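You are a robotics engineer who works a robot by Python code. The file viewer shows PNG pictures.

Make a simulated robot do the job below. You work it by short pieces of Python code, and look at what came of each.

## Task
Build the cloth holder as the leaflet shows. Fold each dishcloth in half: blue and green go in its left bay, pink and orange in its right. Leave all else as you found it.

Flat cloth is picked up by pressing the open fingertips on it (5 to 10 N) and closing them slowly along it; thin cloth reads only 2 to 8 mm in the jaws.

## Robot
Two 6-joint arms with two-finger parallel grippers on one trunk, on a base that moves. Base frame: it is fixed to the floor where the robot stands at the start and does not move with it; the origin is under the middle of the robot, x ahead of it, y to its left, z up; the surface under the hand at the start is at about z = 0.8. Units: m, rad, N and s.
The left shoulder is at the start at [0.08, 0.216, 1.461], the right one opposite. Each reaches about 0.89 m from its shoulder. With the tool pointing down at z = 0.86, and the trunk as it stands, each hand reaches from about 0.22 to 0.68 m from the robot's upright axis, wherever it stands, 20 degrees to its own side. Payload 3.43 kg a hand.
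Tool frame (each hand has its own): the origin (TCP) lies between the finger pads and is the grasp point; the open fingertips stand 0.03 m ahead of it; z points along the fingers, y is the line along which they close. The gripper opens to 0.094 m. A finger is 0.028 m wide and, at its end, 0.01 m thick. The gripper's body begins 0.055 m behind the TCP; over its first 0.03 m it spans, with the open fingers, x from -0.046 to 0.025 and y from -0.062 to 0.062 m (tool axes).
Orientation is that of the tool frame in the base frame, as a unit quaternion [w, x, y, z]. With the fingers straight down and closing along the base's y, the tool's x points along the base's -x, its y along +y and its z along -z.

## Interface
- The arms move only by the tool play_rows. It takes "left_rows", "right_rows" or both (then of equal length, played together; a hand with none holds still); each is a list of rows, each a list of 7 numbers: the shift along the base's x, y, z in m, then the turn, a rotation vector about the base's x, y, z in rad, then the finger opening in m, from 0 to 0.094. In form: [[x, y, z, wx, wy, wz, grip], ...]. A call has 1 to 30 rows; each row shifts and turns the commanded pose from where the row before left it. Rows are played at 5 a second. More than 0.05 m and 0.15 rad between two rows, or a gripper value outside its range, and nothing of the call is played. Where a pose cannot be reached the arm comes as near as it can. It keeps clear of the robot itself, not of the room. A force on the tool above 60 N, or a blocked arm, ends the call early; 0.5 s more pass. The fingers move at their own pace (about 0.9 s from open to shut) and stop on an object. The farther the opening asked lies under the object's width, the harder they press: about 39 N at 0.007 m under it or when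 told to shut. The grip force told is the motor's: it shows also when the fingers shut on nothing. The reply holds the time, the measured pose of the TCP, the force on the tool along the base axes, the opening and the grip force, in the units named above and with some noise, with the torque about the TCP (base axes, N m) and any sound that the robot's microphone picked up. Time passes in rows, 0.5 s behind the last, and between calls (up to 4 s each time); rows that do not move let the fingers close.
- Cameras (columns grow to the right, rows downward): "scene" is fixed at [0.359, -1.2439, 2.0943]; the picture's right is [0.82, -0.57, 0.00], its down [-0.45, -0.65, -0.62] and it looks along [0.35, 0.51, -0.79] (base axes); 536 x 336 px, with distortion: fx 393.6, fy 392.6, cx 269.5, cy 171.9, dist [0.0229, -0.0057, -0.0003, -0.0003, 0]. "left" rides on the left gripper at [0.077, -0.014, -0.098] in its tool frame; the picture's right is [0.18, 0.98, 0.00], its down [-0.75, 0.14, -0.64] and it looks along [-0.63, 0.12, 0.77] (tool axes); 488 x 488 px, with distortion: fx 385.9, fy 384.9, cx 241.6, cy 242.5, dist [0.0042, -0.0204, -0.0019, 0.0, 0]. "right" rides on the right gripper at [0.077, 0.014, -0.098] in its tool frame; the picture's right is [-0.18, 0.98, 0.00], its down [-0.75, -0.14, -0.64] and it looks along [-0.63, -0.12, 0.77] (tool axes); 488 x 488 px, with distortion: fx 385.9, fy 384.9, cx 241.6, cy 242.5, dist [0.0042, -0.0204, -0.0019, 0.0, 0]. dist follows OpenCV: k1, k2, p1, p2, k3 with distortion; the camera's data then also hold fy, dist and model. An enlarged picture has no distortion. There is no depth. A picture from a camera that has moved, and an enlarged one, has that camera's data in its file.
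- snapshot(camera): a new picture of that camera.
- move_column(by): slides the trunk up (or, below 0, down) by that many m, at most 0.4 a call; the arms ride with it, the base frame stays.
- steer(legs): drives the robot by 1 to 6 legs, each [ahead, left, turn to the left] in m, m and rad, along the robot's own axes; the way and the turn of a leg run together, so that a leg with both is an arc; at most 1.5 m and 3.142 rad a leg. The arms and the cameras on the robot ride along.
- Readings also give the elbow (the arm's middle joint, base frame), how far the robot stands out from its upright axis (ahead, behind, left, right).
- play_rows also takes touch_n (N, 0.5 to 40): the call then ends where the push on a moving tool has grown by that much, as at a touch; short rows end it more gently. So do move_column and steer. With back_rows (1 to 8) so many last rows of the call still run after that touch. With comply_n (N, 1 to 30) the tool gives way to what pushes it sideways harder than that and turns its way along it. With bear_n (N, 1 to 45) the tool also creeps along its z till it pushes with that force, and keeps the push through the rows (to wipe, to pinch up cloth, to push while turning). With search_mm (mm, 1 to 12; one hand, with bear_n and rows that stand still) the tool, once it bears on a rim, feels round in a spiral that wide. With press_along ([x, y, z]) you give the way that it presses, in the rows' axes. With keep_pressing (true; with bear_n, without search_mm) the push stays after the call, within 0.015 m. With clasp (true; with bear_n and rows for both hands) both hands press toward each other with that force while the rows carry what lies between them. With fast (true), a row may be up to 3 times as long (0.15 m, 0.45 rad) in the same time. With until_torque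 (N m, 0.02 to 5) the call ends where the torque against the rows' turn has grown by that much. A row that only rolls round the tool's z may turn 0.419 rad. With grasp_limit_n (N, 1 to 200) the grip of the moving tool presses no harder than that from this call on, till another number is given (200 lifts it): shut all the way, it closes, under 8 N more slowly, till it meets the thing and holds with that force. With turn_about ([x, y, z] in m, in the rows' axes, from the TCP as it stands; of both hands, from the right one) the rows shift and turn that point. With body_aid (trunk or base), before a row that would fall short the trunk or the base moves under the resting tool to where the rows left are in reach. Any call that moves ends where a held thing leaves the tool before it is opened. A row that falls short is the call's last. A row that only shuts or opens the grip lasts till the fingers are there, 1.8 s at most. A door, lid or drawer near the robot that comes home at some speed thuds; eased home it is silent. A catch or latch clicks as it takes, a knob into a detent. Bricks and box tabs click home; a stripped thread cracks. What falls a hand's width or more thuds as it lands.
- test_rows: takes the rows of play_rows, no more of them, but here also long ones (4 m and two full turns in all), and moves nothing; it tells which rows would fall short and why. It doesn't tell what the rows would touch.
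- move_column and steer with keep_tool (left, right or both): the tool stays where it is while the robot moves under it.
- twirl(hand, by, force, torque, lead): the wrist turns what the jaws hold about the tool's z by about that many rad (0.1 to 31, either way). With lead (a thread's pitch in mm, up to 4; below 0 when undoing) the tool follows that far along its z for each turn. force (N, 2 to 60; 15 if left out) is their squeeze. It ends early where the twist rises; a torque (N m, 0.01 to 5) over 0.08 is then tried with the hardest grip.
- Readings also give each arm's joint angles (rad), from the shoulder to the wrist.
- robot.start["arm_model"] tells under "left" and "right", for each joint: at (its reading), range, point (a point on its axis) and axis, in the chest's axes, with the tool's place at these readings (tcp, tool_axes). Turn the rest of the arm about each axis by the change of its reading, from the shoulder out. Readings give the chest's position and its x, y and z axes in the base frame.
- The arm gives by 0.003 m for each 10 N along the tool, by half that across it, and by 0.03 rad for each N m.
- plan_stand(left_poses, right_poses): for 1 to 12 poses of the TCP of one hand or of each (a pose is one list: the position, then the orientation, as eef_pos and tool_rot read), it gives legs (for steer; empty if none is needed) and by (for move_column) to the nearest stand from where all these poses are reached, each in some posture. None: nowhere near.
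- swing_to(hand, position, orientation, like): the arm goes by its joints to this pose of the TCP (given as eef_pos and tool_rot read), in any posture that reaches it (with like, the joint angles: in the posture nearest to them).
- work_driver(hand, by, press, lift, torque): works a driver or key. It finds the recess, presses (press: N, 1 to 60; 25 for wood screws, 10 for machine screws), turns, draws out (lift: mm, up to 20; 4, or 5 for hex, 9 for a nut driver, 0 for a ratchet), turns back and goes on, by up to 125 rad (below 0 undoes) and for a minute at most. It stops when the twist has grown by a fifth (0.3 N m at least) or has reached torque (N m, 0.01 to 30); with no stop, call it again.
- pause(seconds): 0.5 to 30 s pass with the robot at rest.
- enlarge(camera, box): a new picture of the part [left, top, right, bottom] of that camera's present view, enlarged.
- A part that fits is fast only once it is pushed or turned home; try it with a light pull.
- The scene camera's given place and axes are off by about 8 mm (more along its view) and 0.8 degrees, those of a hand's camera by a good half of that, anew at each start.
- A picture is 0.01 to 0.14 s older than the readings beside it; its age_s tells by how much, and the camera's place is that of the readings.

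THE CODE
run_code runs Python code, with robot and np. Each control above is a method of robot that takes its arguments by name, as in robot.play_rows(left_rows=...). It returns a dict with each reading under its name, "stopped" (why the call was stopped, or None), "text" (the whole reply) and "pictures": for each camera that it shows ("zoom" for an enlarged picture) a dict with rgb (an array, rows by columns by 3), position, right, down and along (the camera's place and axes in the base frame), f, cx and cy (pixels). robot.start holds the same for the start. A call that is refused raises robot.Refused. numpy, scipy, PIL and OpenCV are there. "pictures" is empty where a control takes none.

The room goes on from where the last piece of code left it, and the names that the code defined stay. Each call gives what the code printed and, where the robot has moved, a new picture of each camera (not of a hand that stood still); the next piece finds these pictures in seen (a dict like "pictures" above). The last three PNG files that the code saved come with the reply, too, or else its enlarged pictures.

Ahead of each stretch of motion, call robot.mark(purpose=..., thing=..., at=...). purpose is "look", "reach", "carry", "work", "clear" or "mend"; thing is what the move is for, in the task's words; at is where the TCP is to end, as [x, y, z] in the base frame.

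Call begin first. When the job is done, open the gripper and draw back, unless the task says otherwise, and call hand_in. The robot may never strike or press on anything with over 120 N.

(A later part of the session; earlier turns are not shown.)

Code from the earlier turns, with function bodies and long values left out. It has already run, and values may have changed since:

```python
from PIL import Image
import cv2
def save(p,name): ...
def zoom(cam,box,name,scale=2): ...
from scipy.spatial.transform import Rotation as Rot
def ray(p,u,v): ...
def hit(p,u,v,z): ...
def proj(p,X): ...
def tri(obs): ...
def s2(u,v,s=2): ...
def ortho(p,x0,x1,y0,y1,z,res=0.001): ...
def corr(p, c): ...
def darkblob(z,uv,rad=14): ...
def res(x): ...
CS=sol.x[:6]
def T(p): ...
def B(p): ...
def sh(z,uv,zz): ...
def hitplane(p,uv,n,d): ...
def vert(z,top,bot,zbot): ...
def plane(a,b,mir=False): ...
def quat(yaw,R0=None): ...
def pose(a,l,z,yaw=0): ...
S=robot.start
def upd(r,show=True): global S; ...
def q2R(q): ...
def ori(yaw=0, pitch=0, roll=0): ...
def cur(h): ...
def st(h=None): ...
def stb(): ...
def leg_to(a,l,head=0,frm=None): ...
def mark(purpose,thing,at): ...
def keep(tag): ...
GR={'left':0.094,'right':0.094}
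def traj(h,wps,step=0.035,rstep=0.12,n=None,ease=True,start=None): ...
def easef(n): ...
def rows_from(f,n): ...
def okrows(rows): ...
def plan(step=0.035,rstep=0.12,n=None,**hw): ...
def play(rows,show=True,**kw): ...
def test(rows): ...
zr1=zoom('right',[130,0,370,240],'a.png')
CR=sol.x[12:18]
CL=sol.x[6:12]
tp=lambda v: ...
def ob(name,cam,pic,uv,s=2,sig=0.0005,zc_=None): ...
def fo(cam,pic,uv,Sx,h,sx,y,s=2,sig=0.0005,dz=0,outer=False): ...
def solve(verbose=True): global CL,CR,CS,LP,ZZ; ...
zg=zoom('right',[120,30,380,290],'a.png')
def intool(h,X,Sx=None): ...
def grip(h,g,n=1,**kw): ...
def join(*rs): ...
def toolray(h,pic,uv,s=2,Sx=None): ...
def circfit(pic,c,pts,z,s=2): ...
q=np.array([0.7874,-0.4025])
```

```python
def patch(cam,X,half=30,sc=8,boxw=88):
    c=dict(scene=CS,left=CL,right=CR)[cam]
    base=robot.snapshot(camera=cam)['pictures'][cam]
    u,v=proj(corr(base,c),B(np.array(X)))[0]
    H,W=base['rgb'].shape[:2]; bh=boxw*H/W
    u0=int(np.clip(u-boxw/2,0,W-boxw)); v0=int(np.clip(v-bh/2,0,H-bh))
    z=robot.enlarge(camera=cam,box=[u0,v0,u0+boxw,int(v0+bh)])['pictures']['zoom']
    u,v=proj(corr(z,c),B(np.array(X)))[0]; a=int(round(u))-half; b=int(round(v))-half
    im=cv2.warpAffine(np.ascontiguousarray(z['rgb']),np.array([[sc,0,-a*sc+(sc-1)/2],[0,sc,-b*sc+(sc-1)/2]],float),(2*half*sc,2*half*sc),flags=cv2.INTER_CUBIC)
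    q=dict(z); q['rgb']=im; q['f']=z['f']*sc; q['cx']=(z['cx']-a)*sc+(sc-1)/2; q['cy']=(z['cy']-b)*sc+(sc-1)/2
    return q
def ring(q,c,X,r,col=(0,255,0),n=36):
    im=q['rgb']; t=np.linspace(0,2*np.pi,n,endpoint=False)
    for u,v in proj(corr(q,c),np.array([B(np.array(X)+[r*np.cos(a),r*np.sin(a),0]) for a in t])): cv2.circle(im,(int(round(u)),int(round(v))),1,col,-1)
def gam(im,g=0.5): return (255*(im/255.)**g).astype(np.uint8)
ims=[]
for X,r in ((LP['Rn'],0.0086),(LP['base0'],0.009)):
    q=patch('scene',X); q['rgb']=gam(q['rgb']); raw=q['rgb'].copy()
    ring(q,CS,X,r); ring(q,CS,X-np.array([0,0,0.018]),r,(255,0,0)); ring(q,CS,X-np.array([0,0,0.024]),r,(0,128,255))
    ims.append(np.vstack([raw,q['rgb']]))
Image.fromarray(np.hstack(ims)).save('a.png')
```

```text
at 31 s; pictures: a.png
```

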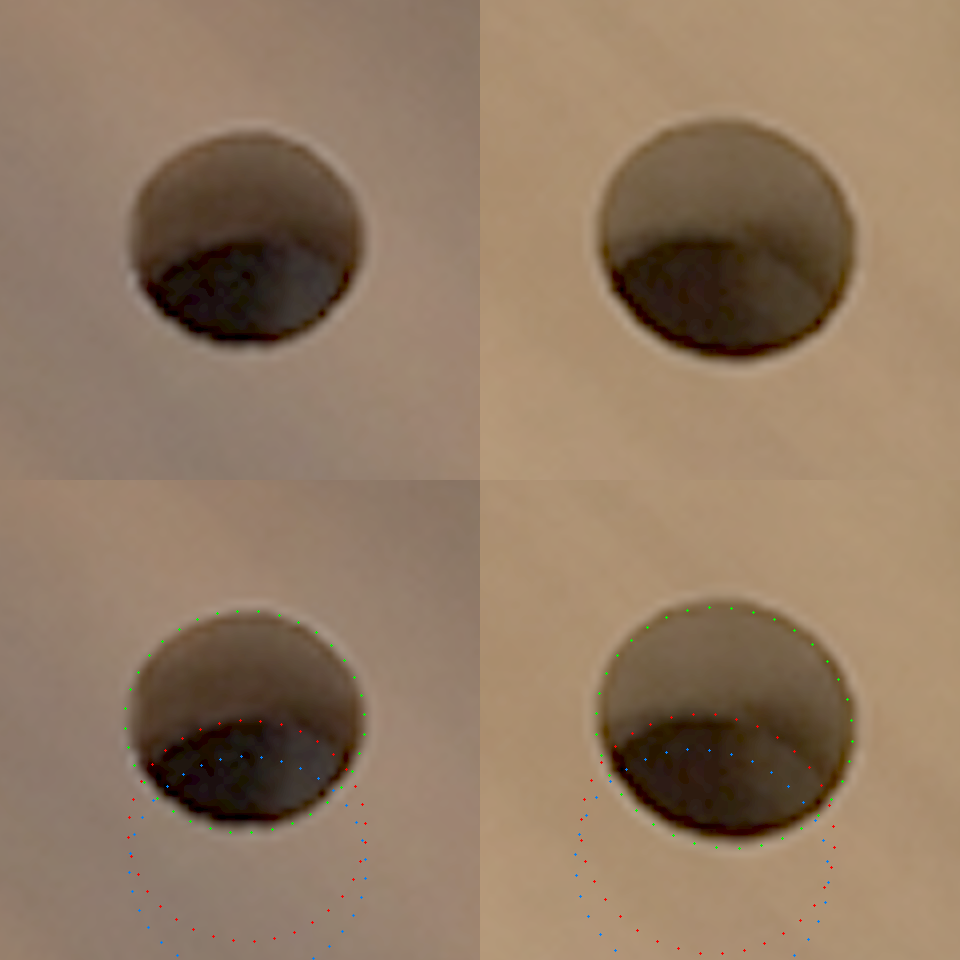

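```python
for k in range(2):
    r=play({'right_rows':[[0,0,-0.0017,0,0,0,0.0]]*3+[[0,0,0,0,0,0,0.0]]*2}); st('right'); print(S['right_mean force'])
zg4=zoom('right',[130,100,330,300],'b.png')
```

```text
right joints allow a turn about the tool's z of: [2.094, -3.665]
right pos [ 0.7884 -0.4017  0.8865] yaw,roll,pitch [-0.1 -0.   0.5] w 0.0151 gf 39.3 F [-2.2 -4.2 34.9] M [-0.33  0.1   0.03]
[-0.77, -5.3, 34.63]
right joints allow a turn about the tool's z of: [2.094, -3.665]
right pos [ 0.7888 -0.4026  0.8822] yaw,roll,pitch [-0.1 -0.3  0.7] w 0.0151 gf 39.0 F [-1.1 -6.2 36.5] M [-0.38  0.03  0.01]
[-0.24, -6.83, 36.38]
at 33 s; pictures: scene, right, b.png
```

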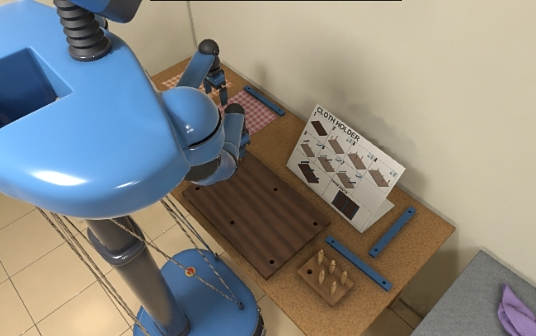

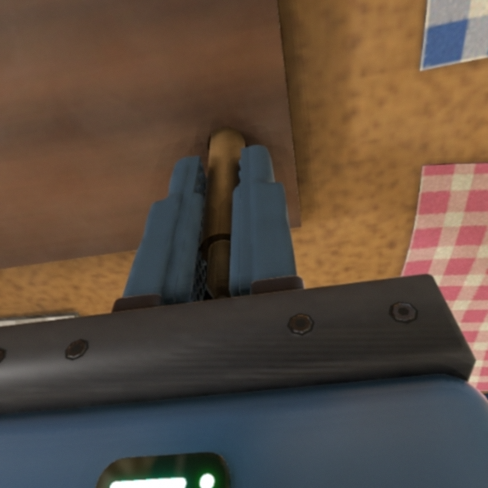

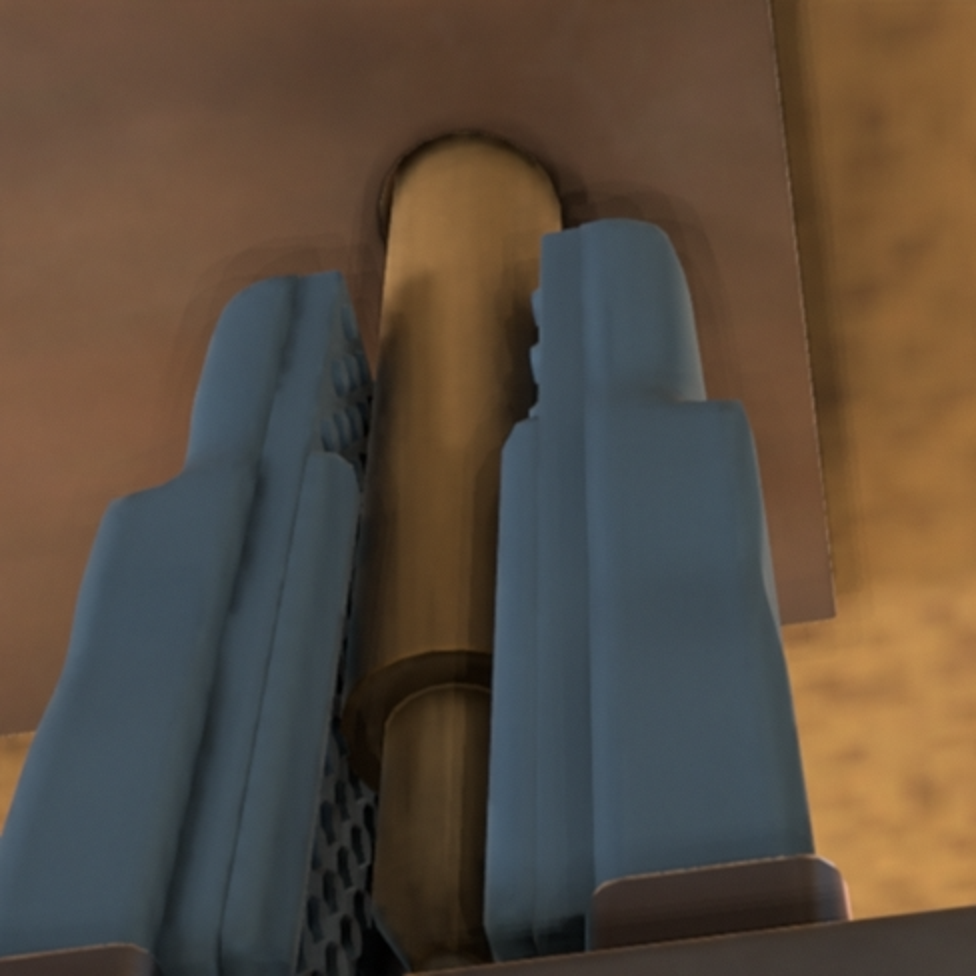

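```python
r=play({'right_rows':[[0,0,0.006,0,0,0,0.0]]*2+[[0,0,0.004,0,0,0,0.0]]*2+[[0,0,0,0,0,0,0.0]]*3}); st('right'); print(S['right_mean force'])
zg4=zoom('right',[130,100,330,300],'b.png')
```

```text
right joints allow a turn about the tool's z of: [2.094, -3.665]
right pos [ 0.7878 -0.4045  0.8854] yaw,roll,pitch [0.  0.2 0.5] w 0.0151 gf 39.3 F [ 1.5 -0.2  0. ] M [ 0.01 -0.21 -0.01]
[3.0, 0.07, -1.39]
at 34 s; pictures: scene, right, left, b.png
```

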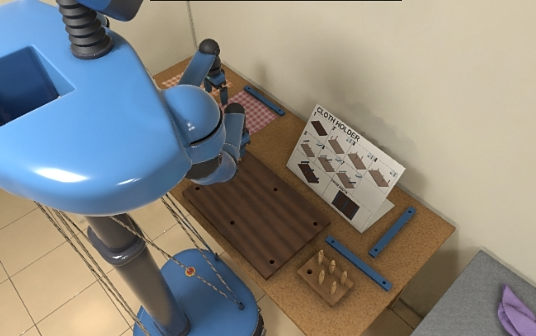

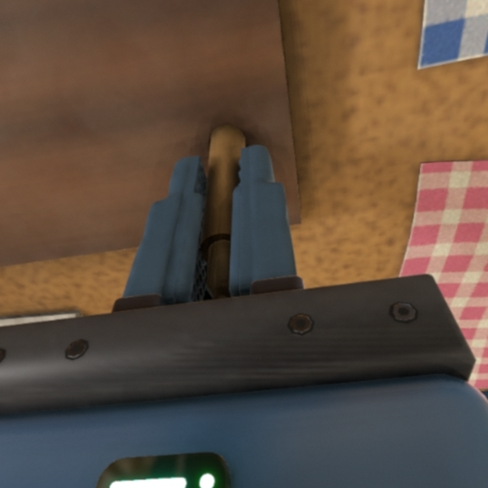

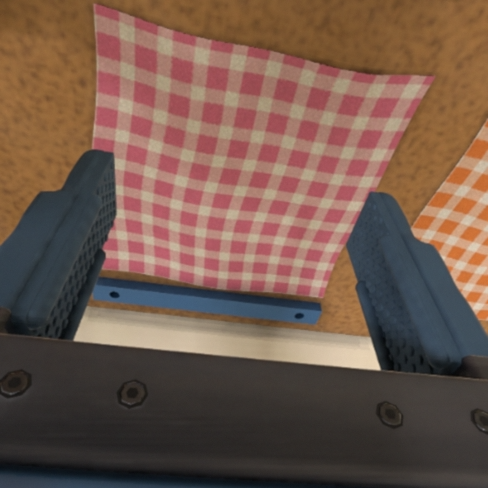

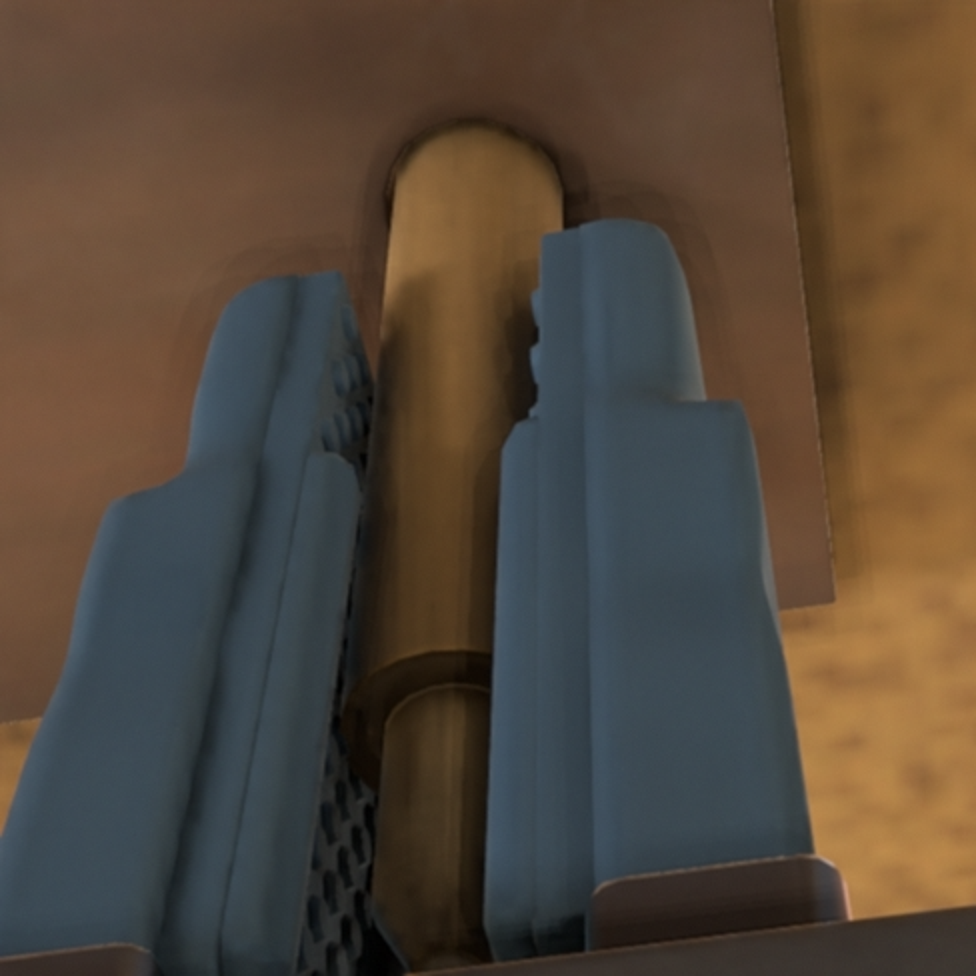

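```python
r=play({'right_rows':[[0,0,-0.004,0,0,0,0.0],[0,0,-0.003,0,0,0,0.0],[0,0,0,0,0,0,0.0]]}); st('right')
p,R=cur('right')
mark('clear','first post',[p[0],p[1],0.962])
play({'right_rows':[[0,0,0.002,0,0,0,0.04]]+[[0,0,0,0,0,0,0.04]]}); st('right')
zg4=zoom('right',[130,100,330,300],'a.png')
play(plan(step=0.03,right=[([p[0],p[1],0.962],ori(0),0.04)])); st('right')
zg5=zoom('right',[130,0,330,200],'b.png'); S5=dict(S)
```

```text
right joints allow a turn about the tool's z of: [2.094, -3.665]
right pos [ 0.7885 -0.4043  0.8826] yaw,roll,pitch [0.  0.2 0.6] w 0.0151 gf 39.4 F [ 2.7 -0.   7.9] M [-0.06 -0.19  0.02]
right joints allow a turn about the tool's z of: [2.094, -3.665]
right pos [ 0.7872 -0.4034  0.8807] yaw,roll,pitch [ 0.  0. -0.] w 0.0397 gf 0.1 F [-0.3 -0.9  0.1] M [0.   0.01 0.03]
right joints allow a turn about the tool's z of: [2.094, -3.665]
right pos [ 0.7879 -0.4039  0.9617] yaw,roll,pitch [0.  0.1 0.1] w 0.0397 gf 0.1 F [ 0.6  0.2 -0.4] M [-0.06  0.01  0.  ]
at 37 s; pictures: scene, right, a.png, b.png
```

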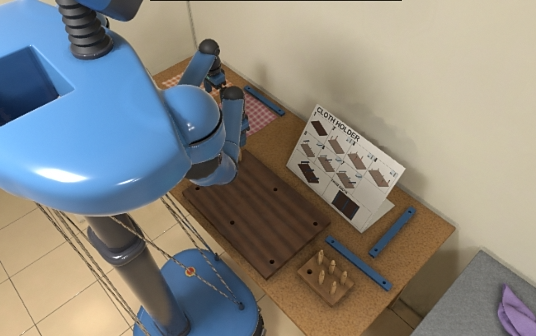

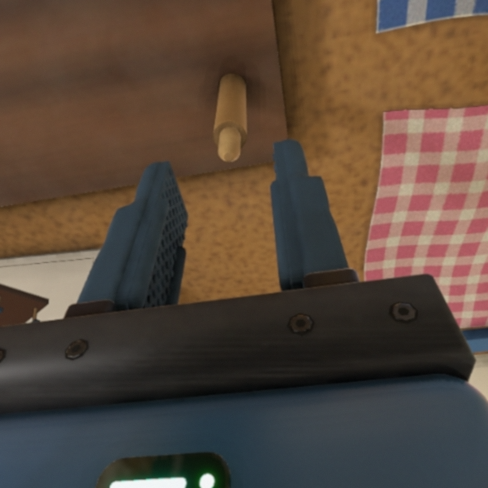

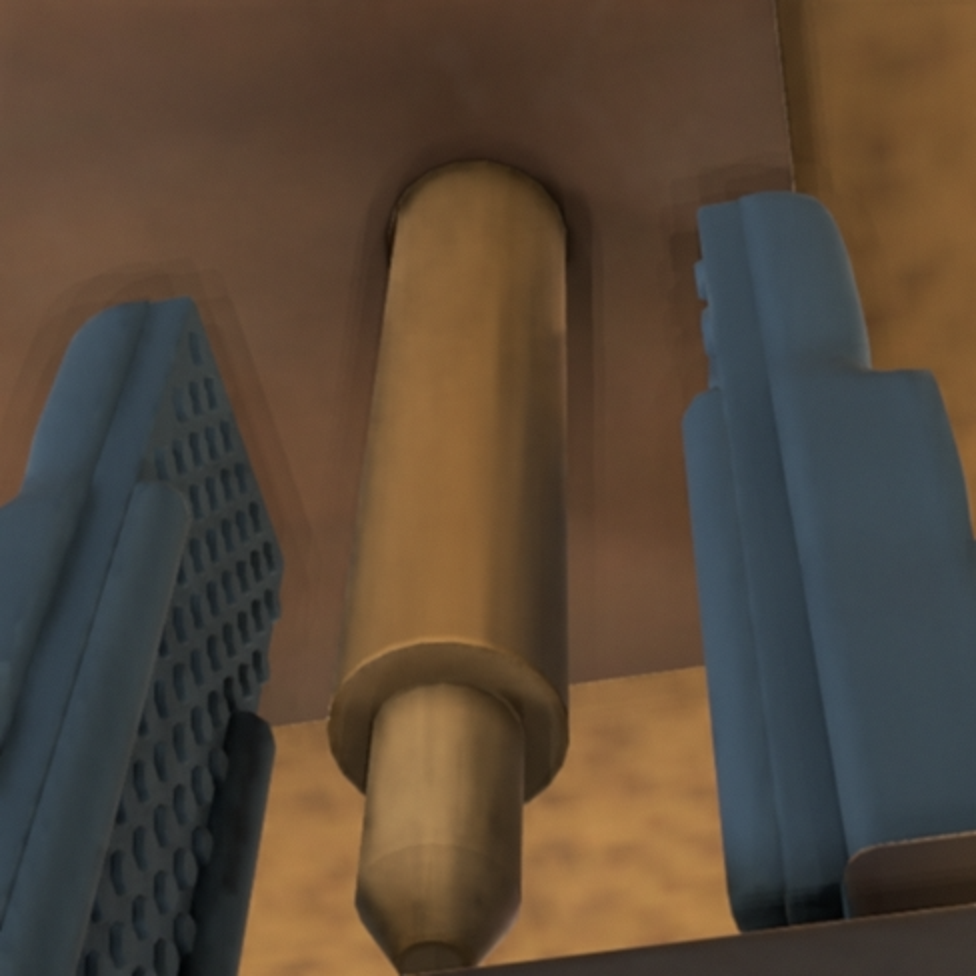

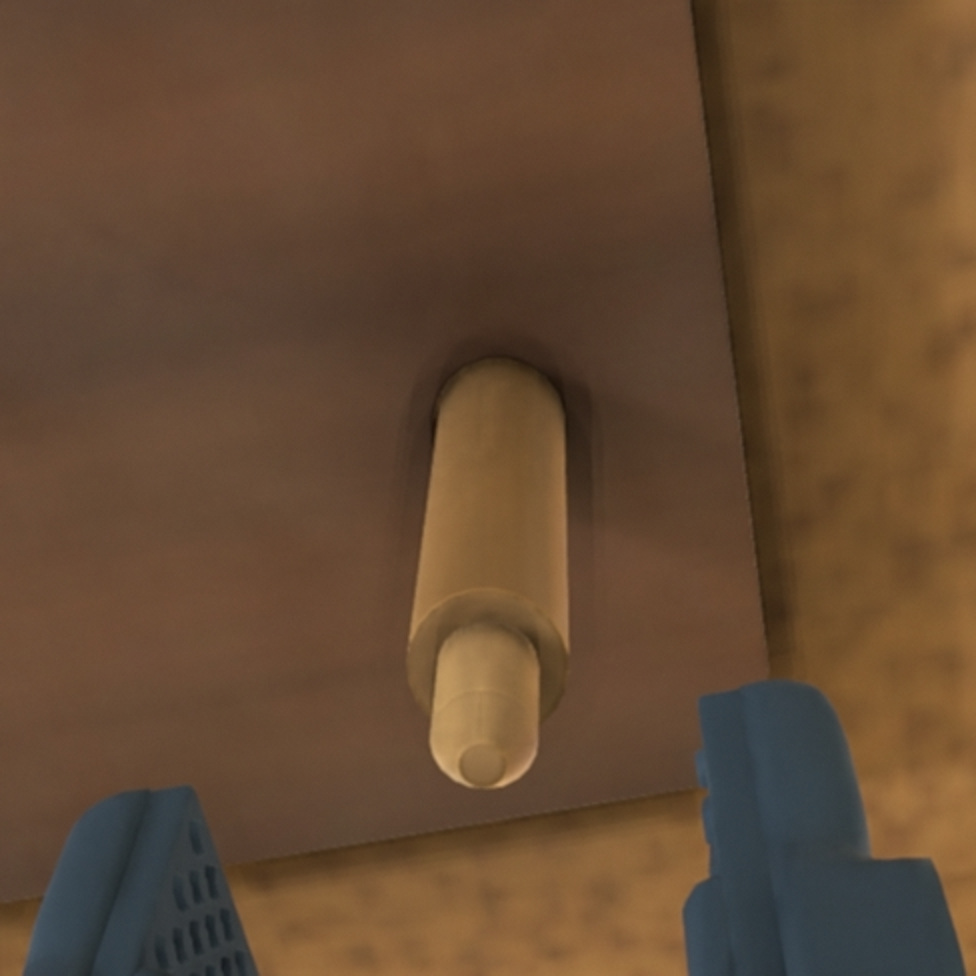

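```python
def tr(*o):
    X,e=tri([(corr(p,c),*s2(*uv)) for p,c,uv in o]); return T(X),np.round(e,4)
print('board top',tr((zg4,CR,(432,967)),(zg5,CR,(482,766))))
print('block top',tr((zg,CR,(381,924)),(zr1,CR,(359,620))))
print('board sh',tr((zg4,CR,(447,640)),(zg5,CR,(488,589))))
print('block sh',tr((zg,CR,(391,698)),(zr1,CR,(370,479))))
print('board base',tr((zg4,CR,(478,160)),(zg5,CR,(498,357))))
print('block base',tr((zg,CR,(412,362)),(zr1,CR,(388,287))))
print('board corner',T(hit(corr(zg5,CR),*s2(498,425),0.8229)))
zl=zoom('left',[0,0,488,488],'a.png',1)
q=patch('scene',[0.7875,-0.403,0.87],half=100,sc=4); Image.fromarray(q['rgb']).save('b.png')
```

```text
board top (array([ 0.7849, -0.4027,  0.9161]), array([0.0004, 0.0004]))
block top (array([ 0.6316, -0.9476,  0.9129]), array([0., 0.]))
board sh (array([ 0.7767, -0.4008,  0.8975]), array([0.0003, 0.0003]))
block sh (array([ 0.628 , -0.9415,  0.892 ]), array([0.0001, 0.0001]))
board base (array([ 0.775 , -0.4003,  0.8345]), array([0.0002, 0.0002]))
block base (array([ 0.6274, -0.9403,  0.8248]), array([0., 0.]))
board corner [ 0.7865 -0.4026  0.8229]
at 37 s; pictures: a.png, b.png
```

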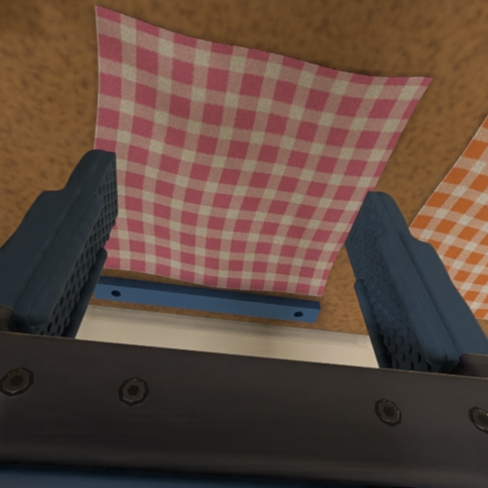

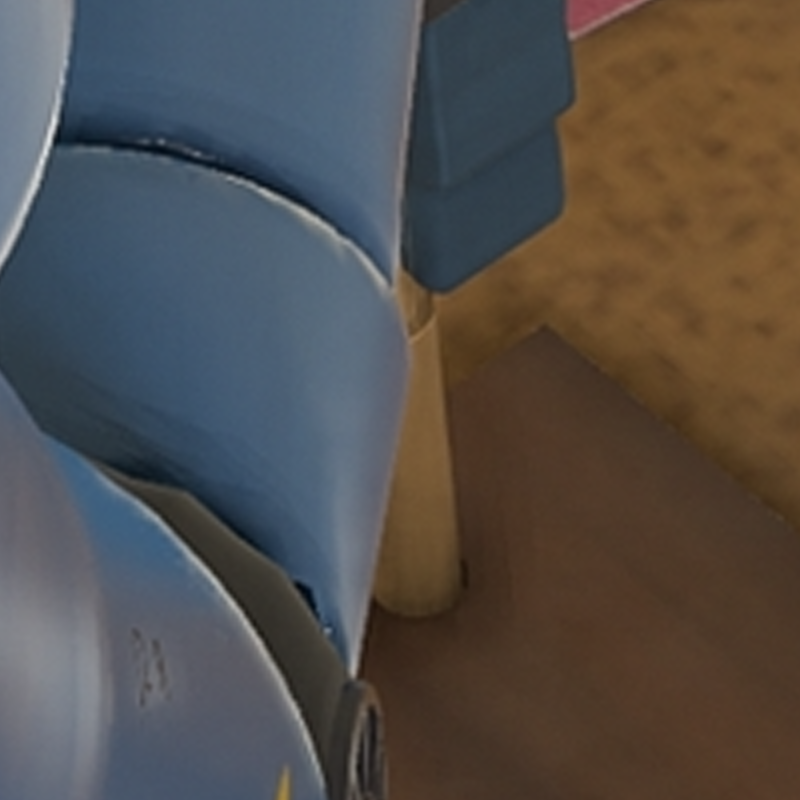

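```python
CMD={}
def sync(h): CMD[h]=cur(h)
sync('left'); sync('right'); CMD['right']=(np.array([0.7882,-0.4041,0.962]),ori(0))
def easef(n):
    v=np.ones(n)
    if n>=4: v[0]=0.5; v[-1]=0.35
    if n>=7: v[0]=0.3; v[1]=0.7; v[-2]=0.55; v[-1]=0.18
    return np.r_[0,np.cumsum(v)]/v.sum()
def plan(step=0.035,rstep=0.12,n=None,start={},**hw):
    fs={h:traj(h,w,step,rstep,start=start.get(h,CMD[h])) for h,w in hw.items()}
    L=max(v[1] for v in fs.values())
    n=n or int(np.ceil(L+(2.2 if L>=4 else 1.1 if L>2 else 0)))
    while True:
        out={h+'_rows':rows_from(v[0],n) for h,v in fs.items()}
        if all(okrows(r) for r in out.values()): return out
        n+=1
def play(rows,show=True,**kw):
    n=len(next(iter(rows.values())))
    for i in range(0,n,30):
        r=upd(robot.play_rows(**{k:v[i:i+30] for k,v in rows.items()},**kw),False)
        if r.get('stopped'): print('STOPPED',r['stopped'])
        extra=[l for l in r['text'].split('\n') if not any(l.startswith(k) for k in ('time_s','left_','right_','trunk','robot x','stands','chest','left joints','right joints','stopped'))]
        if extra: print(' | '.join(extra))
        for k,v in rows.items():
            h=k[:-5]; GR[h]=v[i:i+30][-1][6]; p,R=CMD[h]
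            for w in v[i:i+30]: p=p+T(np.array(w[:3])); R=Rot.from_rotvec(w[3:6])*R
            CMD[h]=(p,R)
            if r.get('stopped') or 'bear_n' in kw: sync(h)
        if r.get('stopped'): break
    return r
q=LP['top1'][:2]
rows=plan(step=0.045,right=[([0.76,-0.55,0.972],ori(-12),None),([q[0]+0.004,q[1]+0.03,0.966],ori(-43),None),([*q,0.935],ori(-45),None),([*q,0.888],None,0.04)]); test(rows)
mark('reach','second post',[*q,0.888]); play(rows); st('right'); print(CMD['right'][0])
zg=zoom('right',[120,30,380,290],'a.png')
q1=patch('scene',[0.7875,-0.403,0.87],half=70,sc=6); Image.fromarray(q1['rgb']).save('b.png')
```

```text
every row is in reach
right pos [ 0.6808 -0.9485  0.8883] yaw,roll,pitch [-44.9  -0.2  -0.1] w 0.0397 gf 0.1 F [ 0.6  0.4 -0.6] M [-0.    0.04  0.03]
[ 0.6818 -0.9479  0.888 ]
at 41 s; pictures: scene, right, a.png, b.png
```

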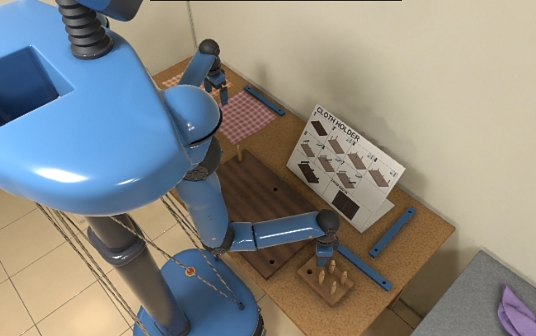

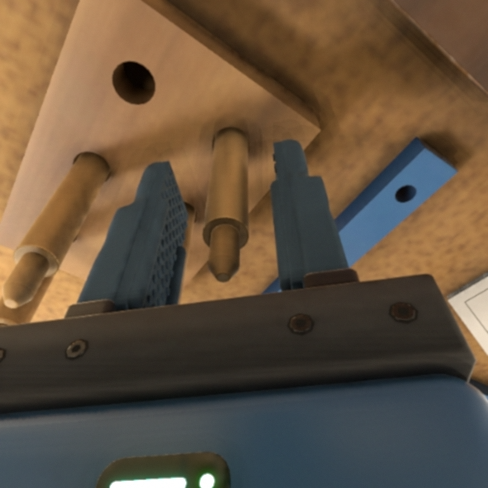

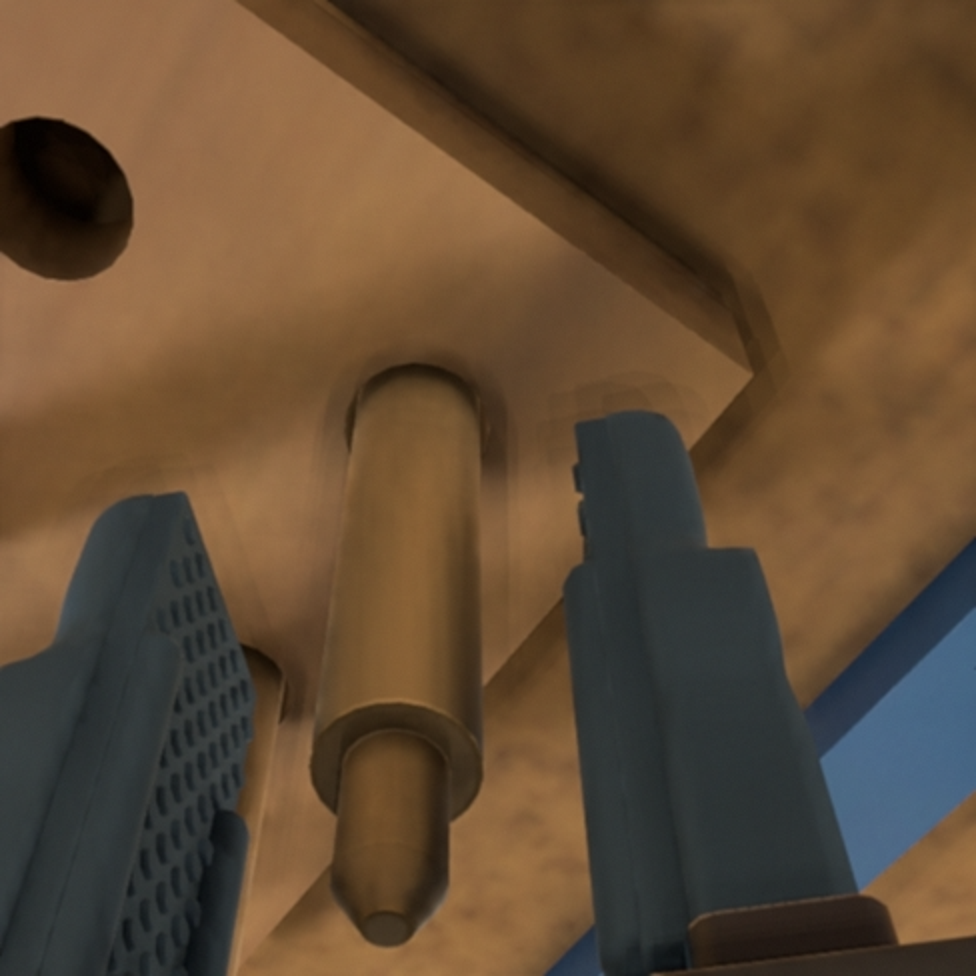

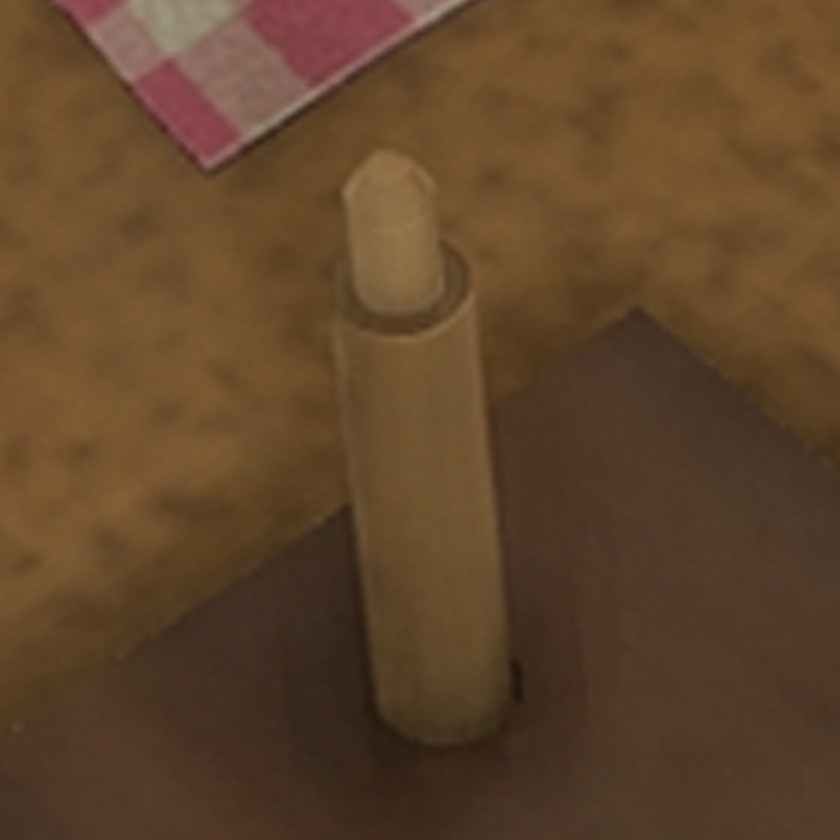

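```python
def vh(pic,c,top,bot,zbot,s=1):
    X=hit(corr(pic,c),*s2(*bot,s),zbot); o,d=ray(corr(pic,c),*s2(*top,s)); k=((X-o)[:2]@d[:2])/(d[:2]@d[:2]); return o+k*d-X
print('post1 above board: shoulder',vh(q1,CS,(414,337),(448,745),0.8229),'top',vh(q1,CS,(387,164),(447,690),0.8229))
grip('right',0.0); st('right')
p=CMD['right'][0]
mark('carry','second post',[*LP['Ln'][:2],0.92])
play(plan(step=0.02,right=[([p[0],p[1],0.935],None,None)])); st('right')
q2=patch('scene',[p[0],p[1],0.865],half=70,sc=6); Image.fromarray(q2['rgb']).save('a.png')
q3=patch('scene',[*LP['top4'][:2],0.865],half=70,sc=6); Image.fromarray(q3['rgb']).save('b.png')
```

```text
post1 above board: shoulder [ 0.0012 -0.0006  0.071 ] top [-0.0001  0.      0.0908]
right pos [ 0.6814 -0.9487  0.8876] yaw,roll,pitch [-44.9  -0.2  -0.1] w 0.0151 gf 38.4 F [-0.6  0.3 -0.3] M [ 0.01  0.03 -0.02]
right pos [ 0.6809 -0.9482  0.9351] yaw,roll,pitch [-44.9  -0.2  -0.2] w 0.0151 gf 39.3 F [-0.5 -0.2  0. ] M [-0.   -0.01  0.02]
at 43 s; pictures: scene, right, a.png, b.png
```

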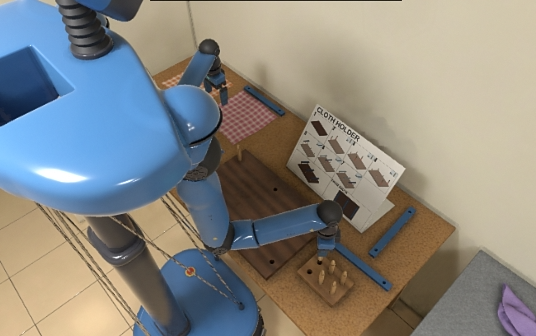

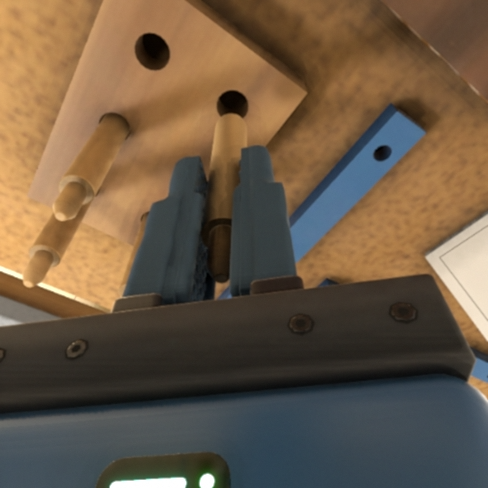

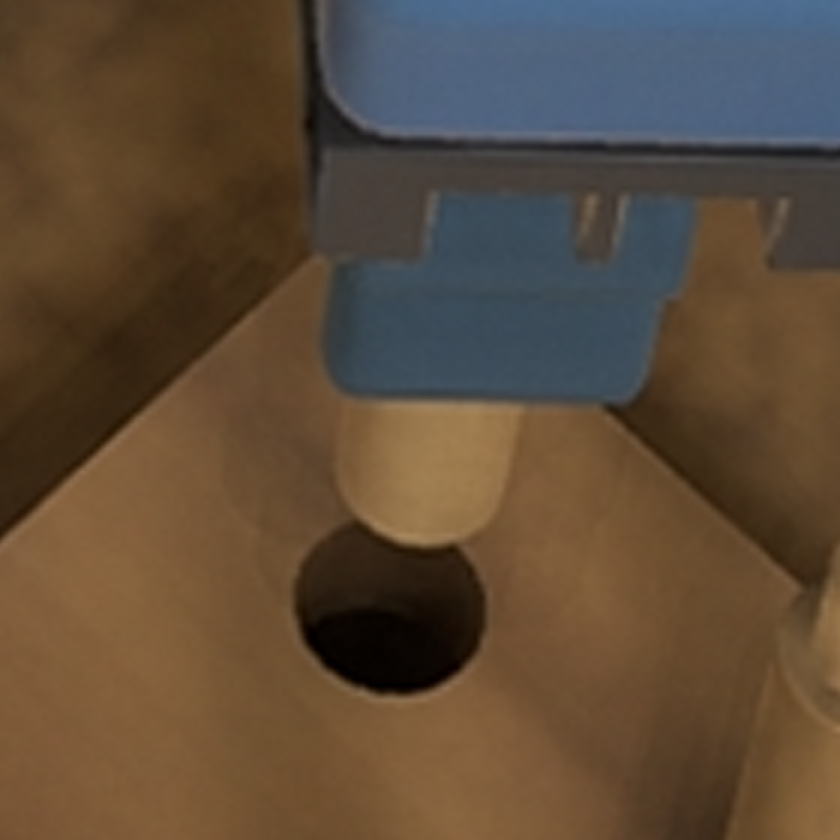

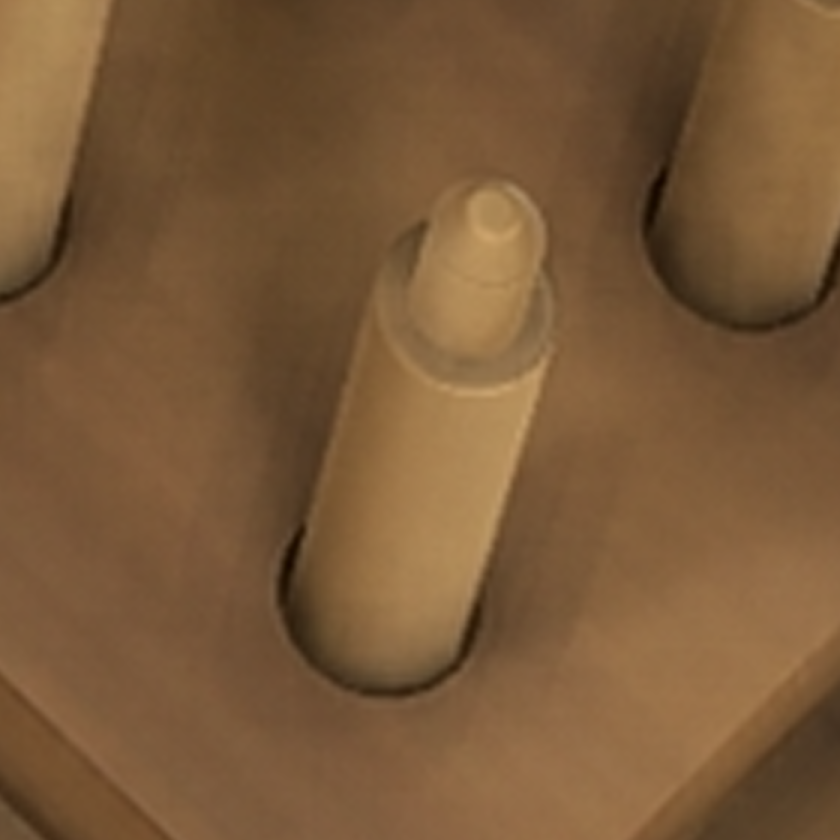

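```python
print('in block: shoulder',vh(q3,CS,(465,306),(381,594),0.825),'top',vh(q3,CS,(494,214),(381,594),0.825))
print('lifted rim over block',vh(q2,CS,(425,464),(391,605),0.825),'lift',0.9351-0.8876)
print('floor of block hole',vh(q2,CS,(409,517),(388,607),0.805))
print('post1 shoulder centre',vh(q1,CS,(406,285),(447,690),0.8229))
```

```text
in block: shoulder [-0.      0.      0.0663] top [ 0.0001 -0.0001  0.0865]
lifted rim over block [ 0.0004 -0.0004  0.0304] lift 0.0475000000000001
floor of block hole [ 0.0002 -0.0002  0.0198]
post1 shoulder centre [ 0.0005 -0.0002  0.0705]
at 43 s; pictures: none, as the robot has not moved
```

```python
qa=patch('scene',[0.511,-0.861,0.81],half=30,sc=8); qb=patch('scene',[0.6028,-0.9181,0.812],half=30,sc=8); qc=patch('scene',[0.6028,-1.078,0.812],half=30,sc=8); qd=patch('scene',[0.841,-0.862,0.81],half=30,sc=8)
Image.fromarray(gam(np.vstack([np.hstack([qa['rgb'],qb['rgb']]),np.hstack([qc['rgb'],qd['rgb']])]),0.7)).save('a.png')
qe=patch('scene',[*LP['top2'][:2],0.865],half=55,sc=5); qf=patch('scene',[*LP['top5'][:2],0.865],half=55,sc=5)
Image.fromarray(np.hstack([qe['rgb'],qf['rgb']])).save('b.png')
```

```text
at 43 s; pictures: a.png, b.png
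```

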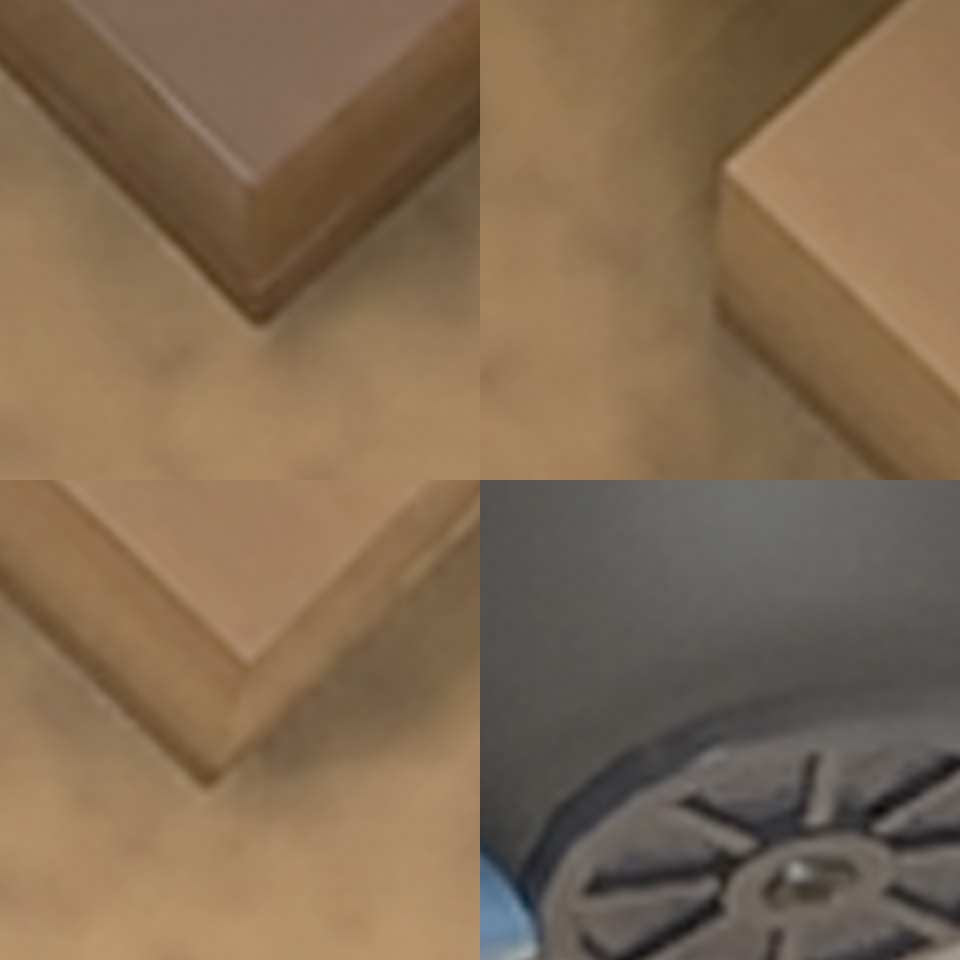

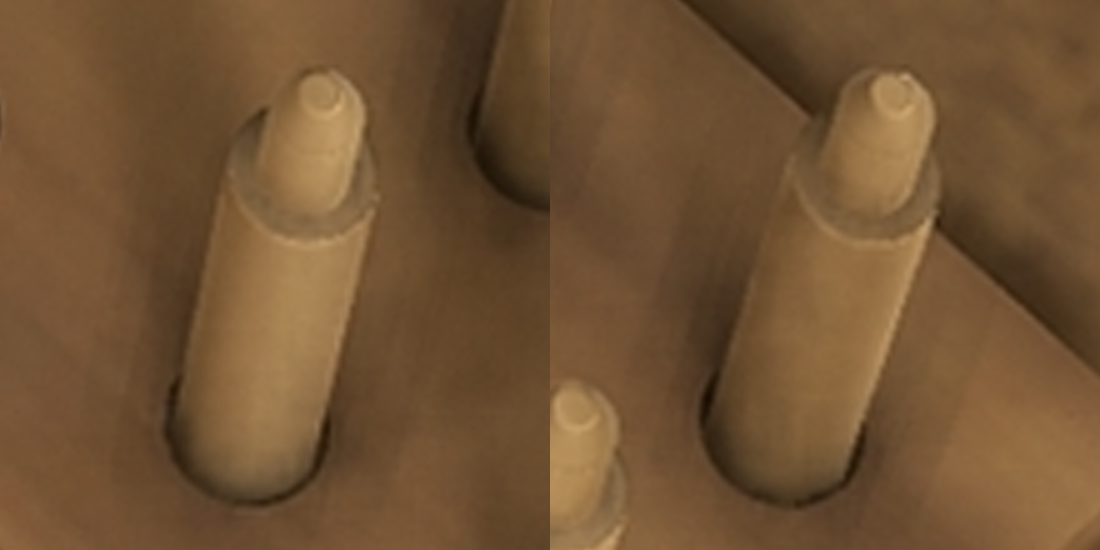

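```python
print('board',vh(qa,CS,(253,187),(261,329),0.7983),'layer',vh(qa,CS,(258,294),(261,329),0.7983))
print('block',vh(qb,CS,(724-480,168),(716-480,318),0.7983),vh(qc,CS,(249,662-480),(209,790-480),0.7983))
print('p2',vh(qe,CS,(302,175),(248,426),0.825),vh(qe,CS,(322,93),(248,426),0.825))
print('p5',vh(qf,CS,(864-550,176),(785-550,428),0.825),vh(qf,CS,(892-550,94),(785-550,428),0.825))
```

```text
board [-0.0001  0.      0.0248] layer [-0.0001  0.      0.0062]
block [-0.0004  0.0003  0.0254] [-0.      0.      0.0246]
p2 [-0.0001  0.0001  0.0668] [ 0.     -0.0001  0.0877]
p5 [-0.0002  0.0003  0.0669] [-0.0001  0.0002  0.0878]
at 43 s; pictures: none, as the robot has not moved
```

```python
def holepos(name,X0):
    q=patch('scene',X0,half=24,sc=8); g=cv2.GaussianBlur(q['rgb'].astype(np.float32).sum(2),(0,0),3)
    bg=np.median(np.r_[g[:20].ravel(),g[-20:].ravel()]); m=(g<bg*0.78).astype(np.uint8)
    n,lab,stt,cen=cv2.connectedComponentsWithStats(m); k=1+np.argmax(stt[1:,4])
    cs,_=cv2.findContours((lab==k).astype(np.uint8),cv2.RETR_EXTERNAL,cv2.CHAIN_APPROX_NONE); e=cv2.fitEllipse(cs[0])
    return T(hit(corr(q,CS),*e[0],X0[2])),np.round(e[1])
for k in ('Mf','Rn'): print(k,LP[k],holepos(k,LP[k]))
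q=np.array([0.5667,-0.4025])
rows=plan(step=0.045,right=[([0.675,-0.88,0.942],ori(-40),None),([q[0]+0.012,q[1]-0.05,0.938],ori(-4),None),([*q,0.918],ori(0),None)]); test(rows)
play(rows); st('right'); print(CMD['right'][0])
zg3=zoom('right',[150,60,310,220],'a.png')
print((proj(corr(zg3,CR),B(np.array([*q,0.8229])))+.5)*2-.5)
```

```text
Mf [ 0.7865 -0.6179  0.8229] (array([ 0.7866, -0.6178,  0.8229]), array([169., 208.]))
Rn [ 0.5654 -0.8328  0.8229] (array([ 0.5655, -0.8329,  0.8229]), array([217., 237.]))
right hand would fall short: row 13, 14, 15 (row 13: the arm would meet the robot's body; short by 0.038 m and 0.052 rad; no clear posture reaches the last pose from here; it does with the base 0.0 m ahead and 0.1 to the left; it does with the tool turned by [-0.087, 0.524, 0.0] rad about the base axes; with body_aid the robot looks for a place from which the rows are in reach)
right hand out of reach, approached as far as the arm can: row 13 (row 13: the arm would meet the robot's body; short by 0.037 m and 0.052 rad)
right pos [ 0.581  -0.4684  0.9389] yaw,roll,pitch [-5.5 -0.1 -0.1] w 0.0151 gf 38.8 F [-0.3 -0.2 -0.7] M [-0.03  0.   -0.01]
[ 0.5667 -0.4025  0.918 ]
[[1187.1495 -122.9083]]
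at 46 s; pictures: scene, right, a.png
```

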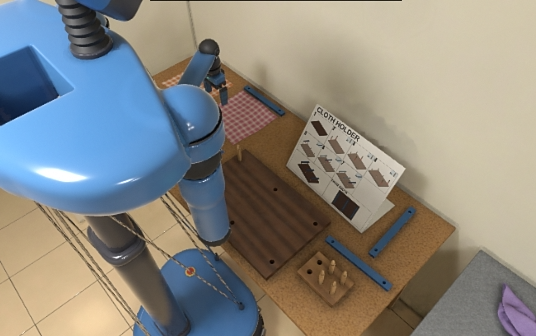

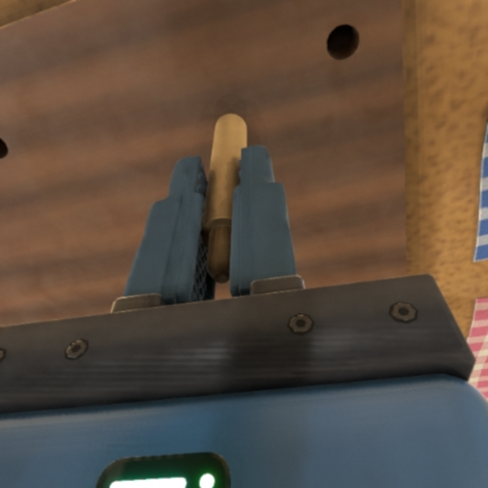

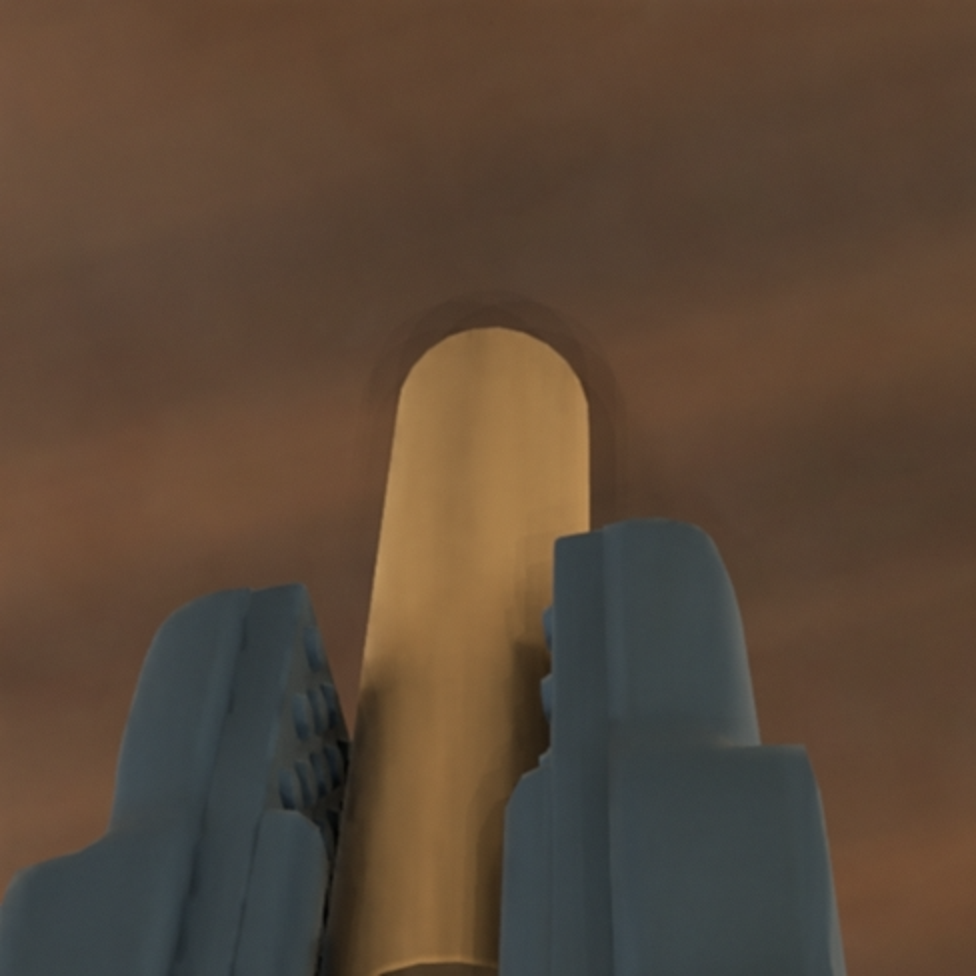

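```python
def chk(rows):
    t=robot.test_rows(**{k:v[:30] for k,v in rows.items()})['text']
    if 'every row is in reach' not in t: raise RuntimeError(t)
def go(rows,**kw):
    chk(rows); return play(rows,**kw)
def drive(legs,**kw):
    r=upd(robot.steer(legs=legs,**kw),False)
    if r.get('stopped'): print('STOPPED',r['stopped'])
    sync('left');sync('right'); stb(); return r
mark('carry','second post',[*q,0.918])
drive([leg_to(0.298,-0.462)]); st()
rows=plan(step=0.015,right=[([*q,0.918],ori(0),None)]); go(rows); st('right')
zg3=zoom('right',[150,60,310,220],'a.png')
print((proj(corr(zg3,CR),B(np.array([*q,0.8229])))+.5)*2-.5)
```

```text
base [ 0.2991 -0.4655] head -0.2 chest z 1.461 t 47.7
left pos [ 0.8201 -0.1138  1.0199] yaw,roll,pitch [-0.2 -0.1 -0. ] w 0.0939 gf 0.1 F [-0.3 -0.7  0. ] M [-0.04  0.01  0.  ]
right pos [ 0.5505 -0.3837  0.9372] yaw,roll,pitch [-5.9 -0.3 -0.2] w 0.0151 gf 39.3 F [-1.3 -1.1  0.8] M [-0.05  0.02 -0.02]
right pos [ 0.567  -0.4047  0.9172] yaw,roll,pitch [ 0.2  0.  -0.1] w 0.0151 gf 39.3 F [-0.5 -0.3 -0.8] M [ 0.01 -0.   -0.01]
[[502.2681 340.9411]]
at 49 s; pictures: scene, right, left, a.png
```

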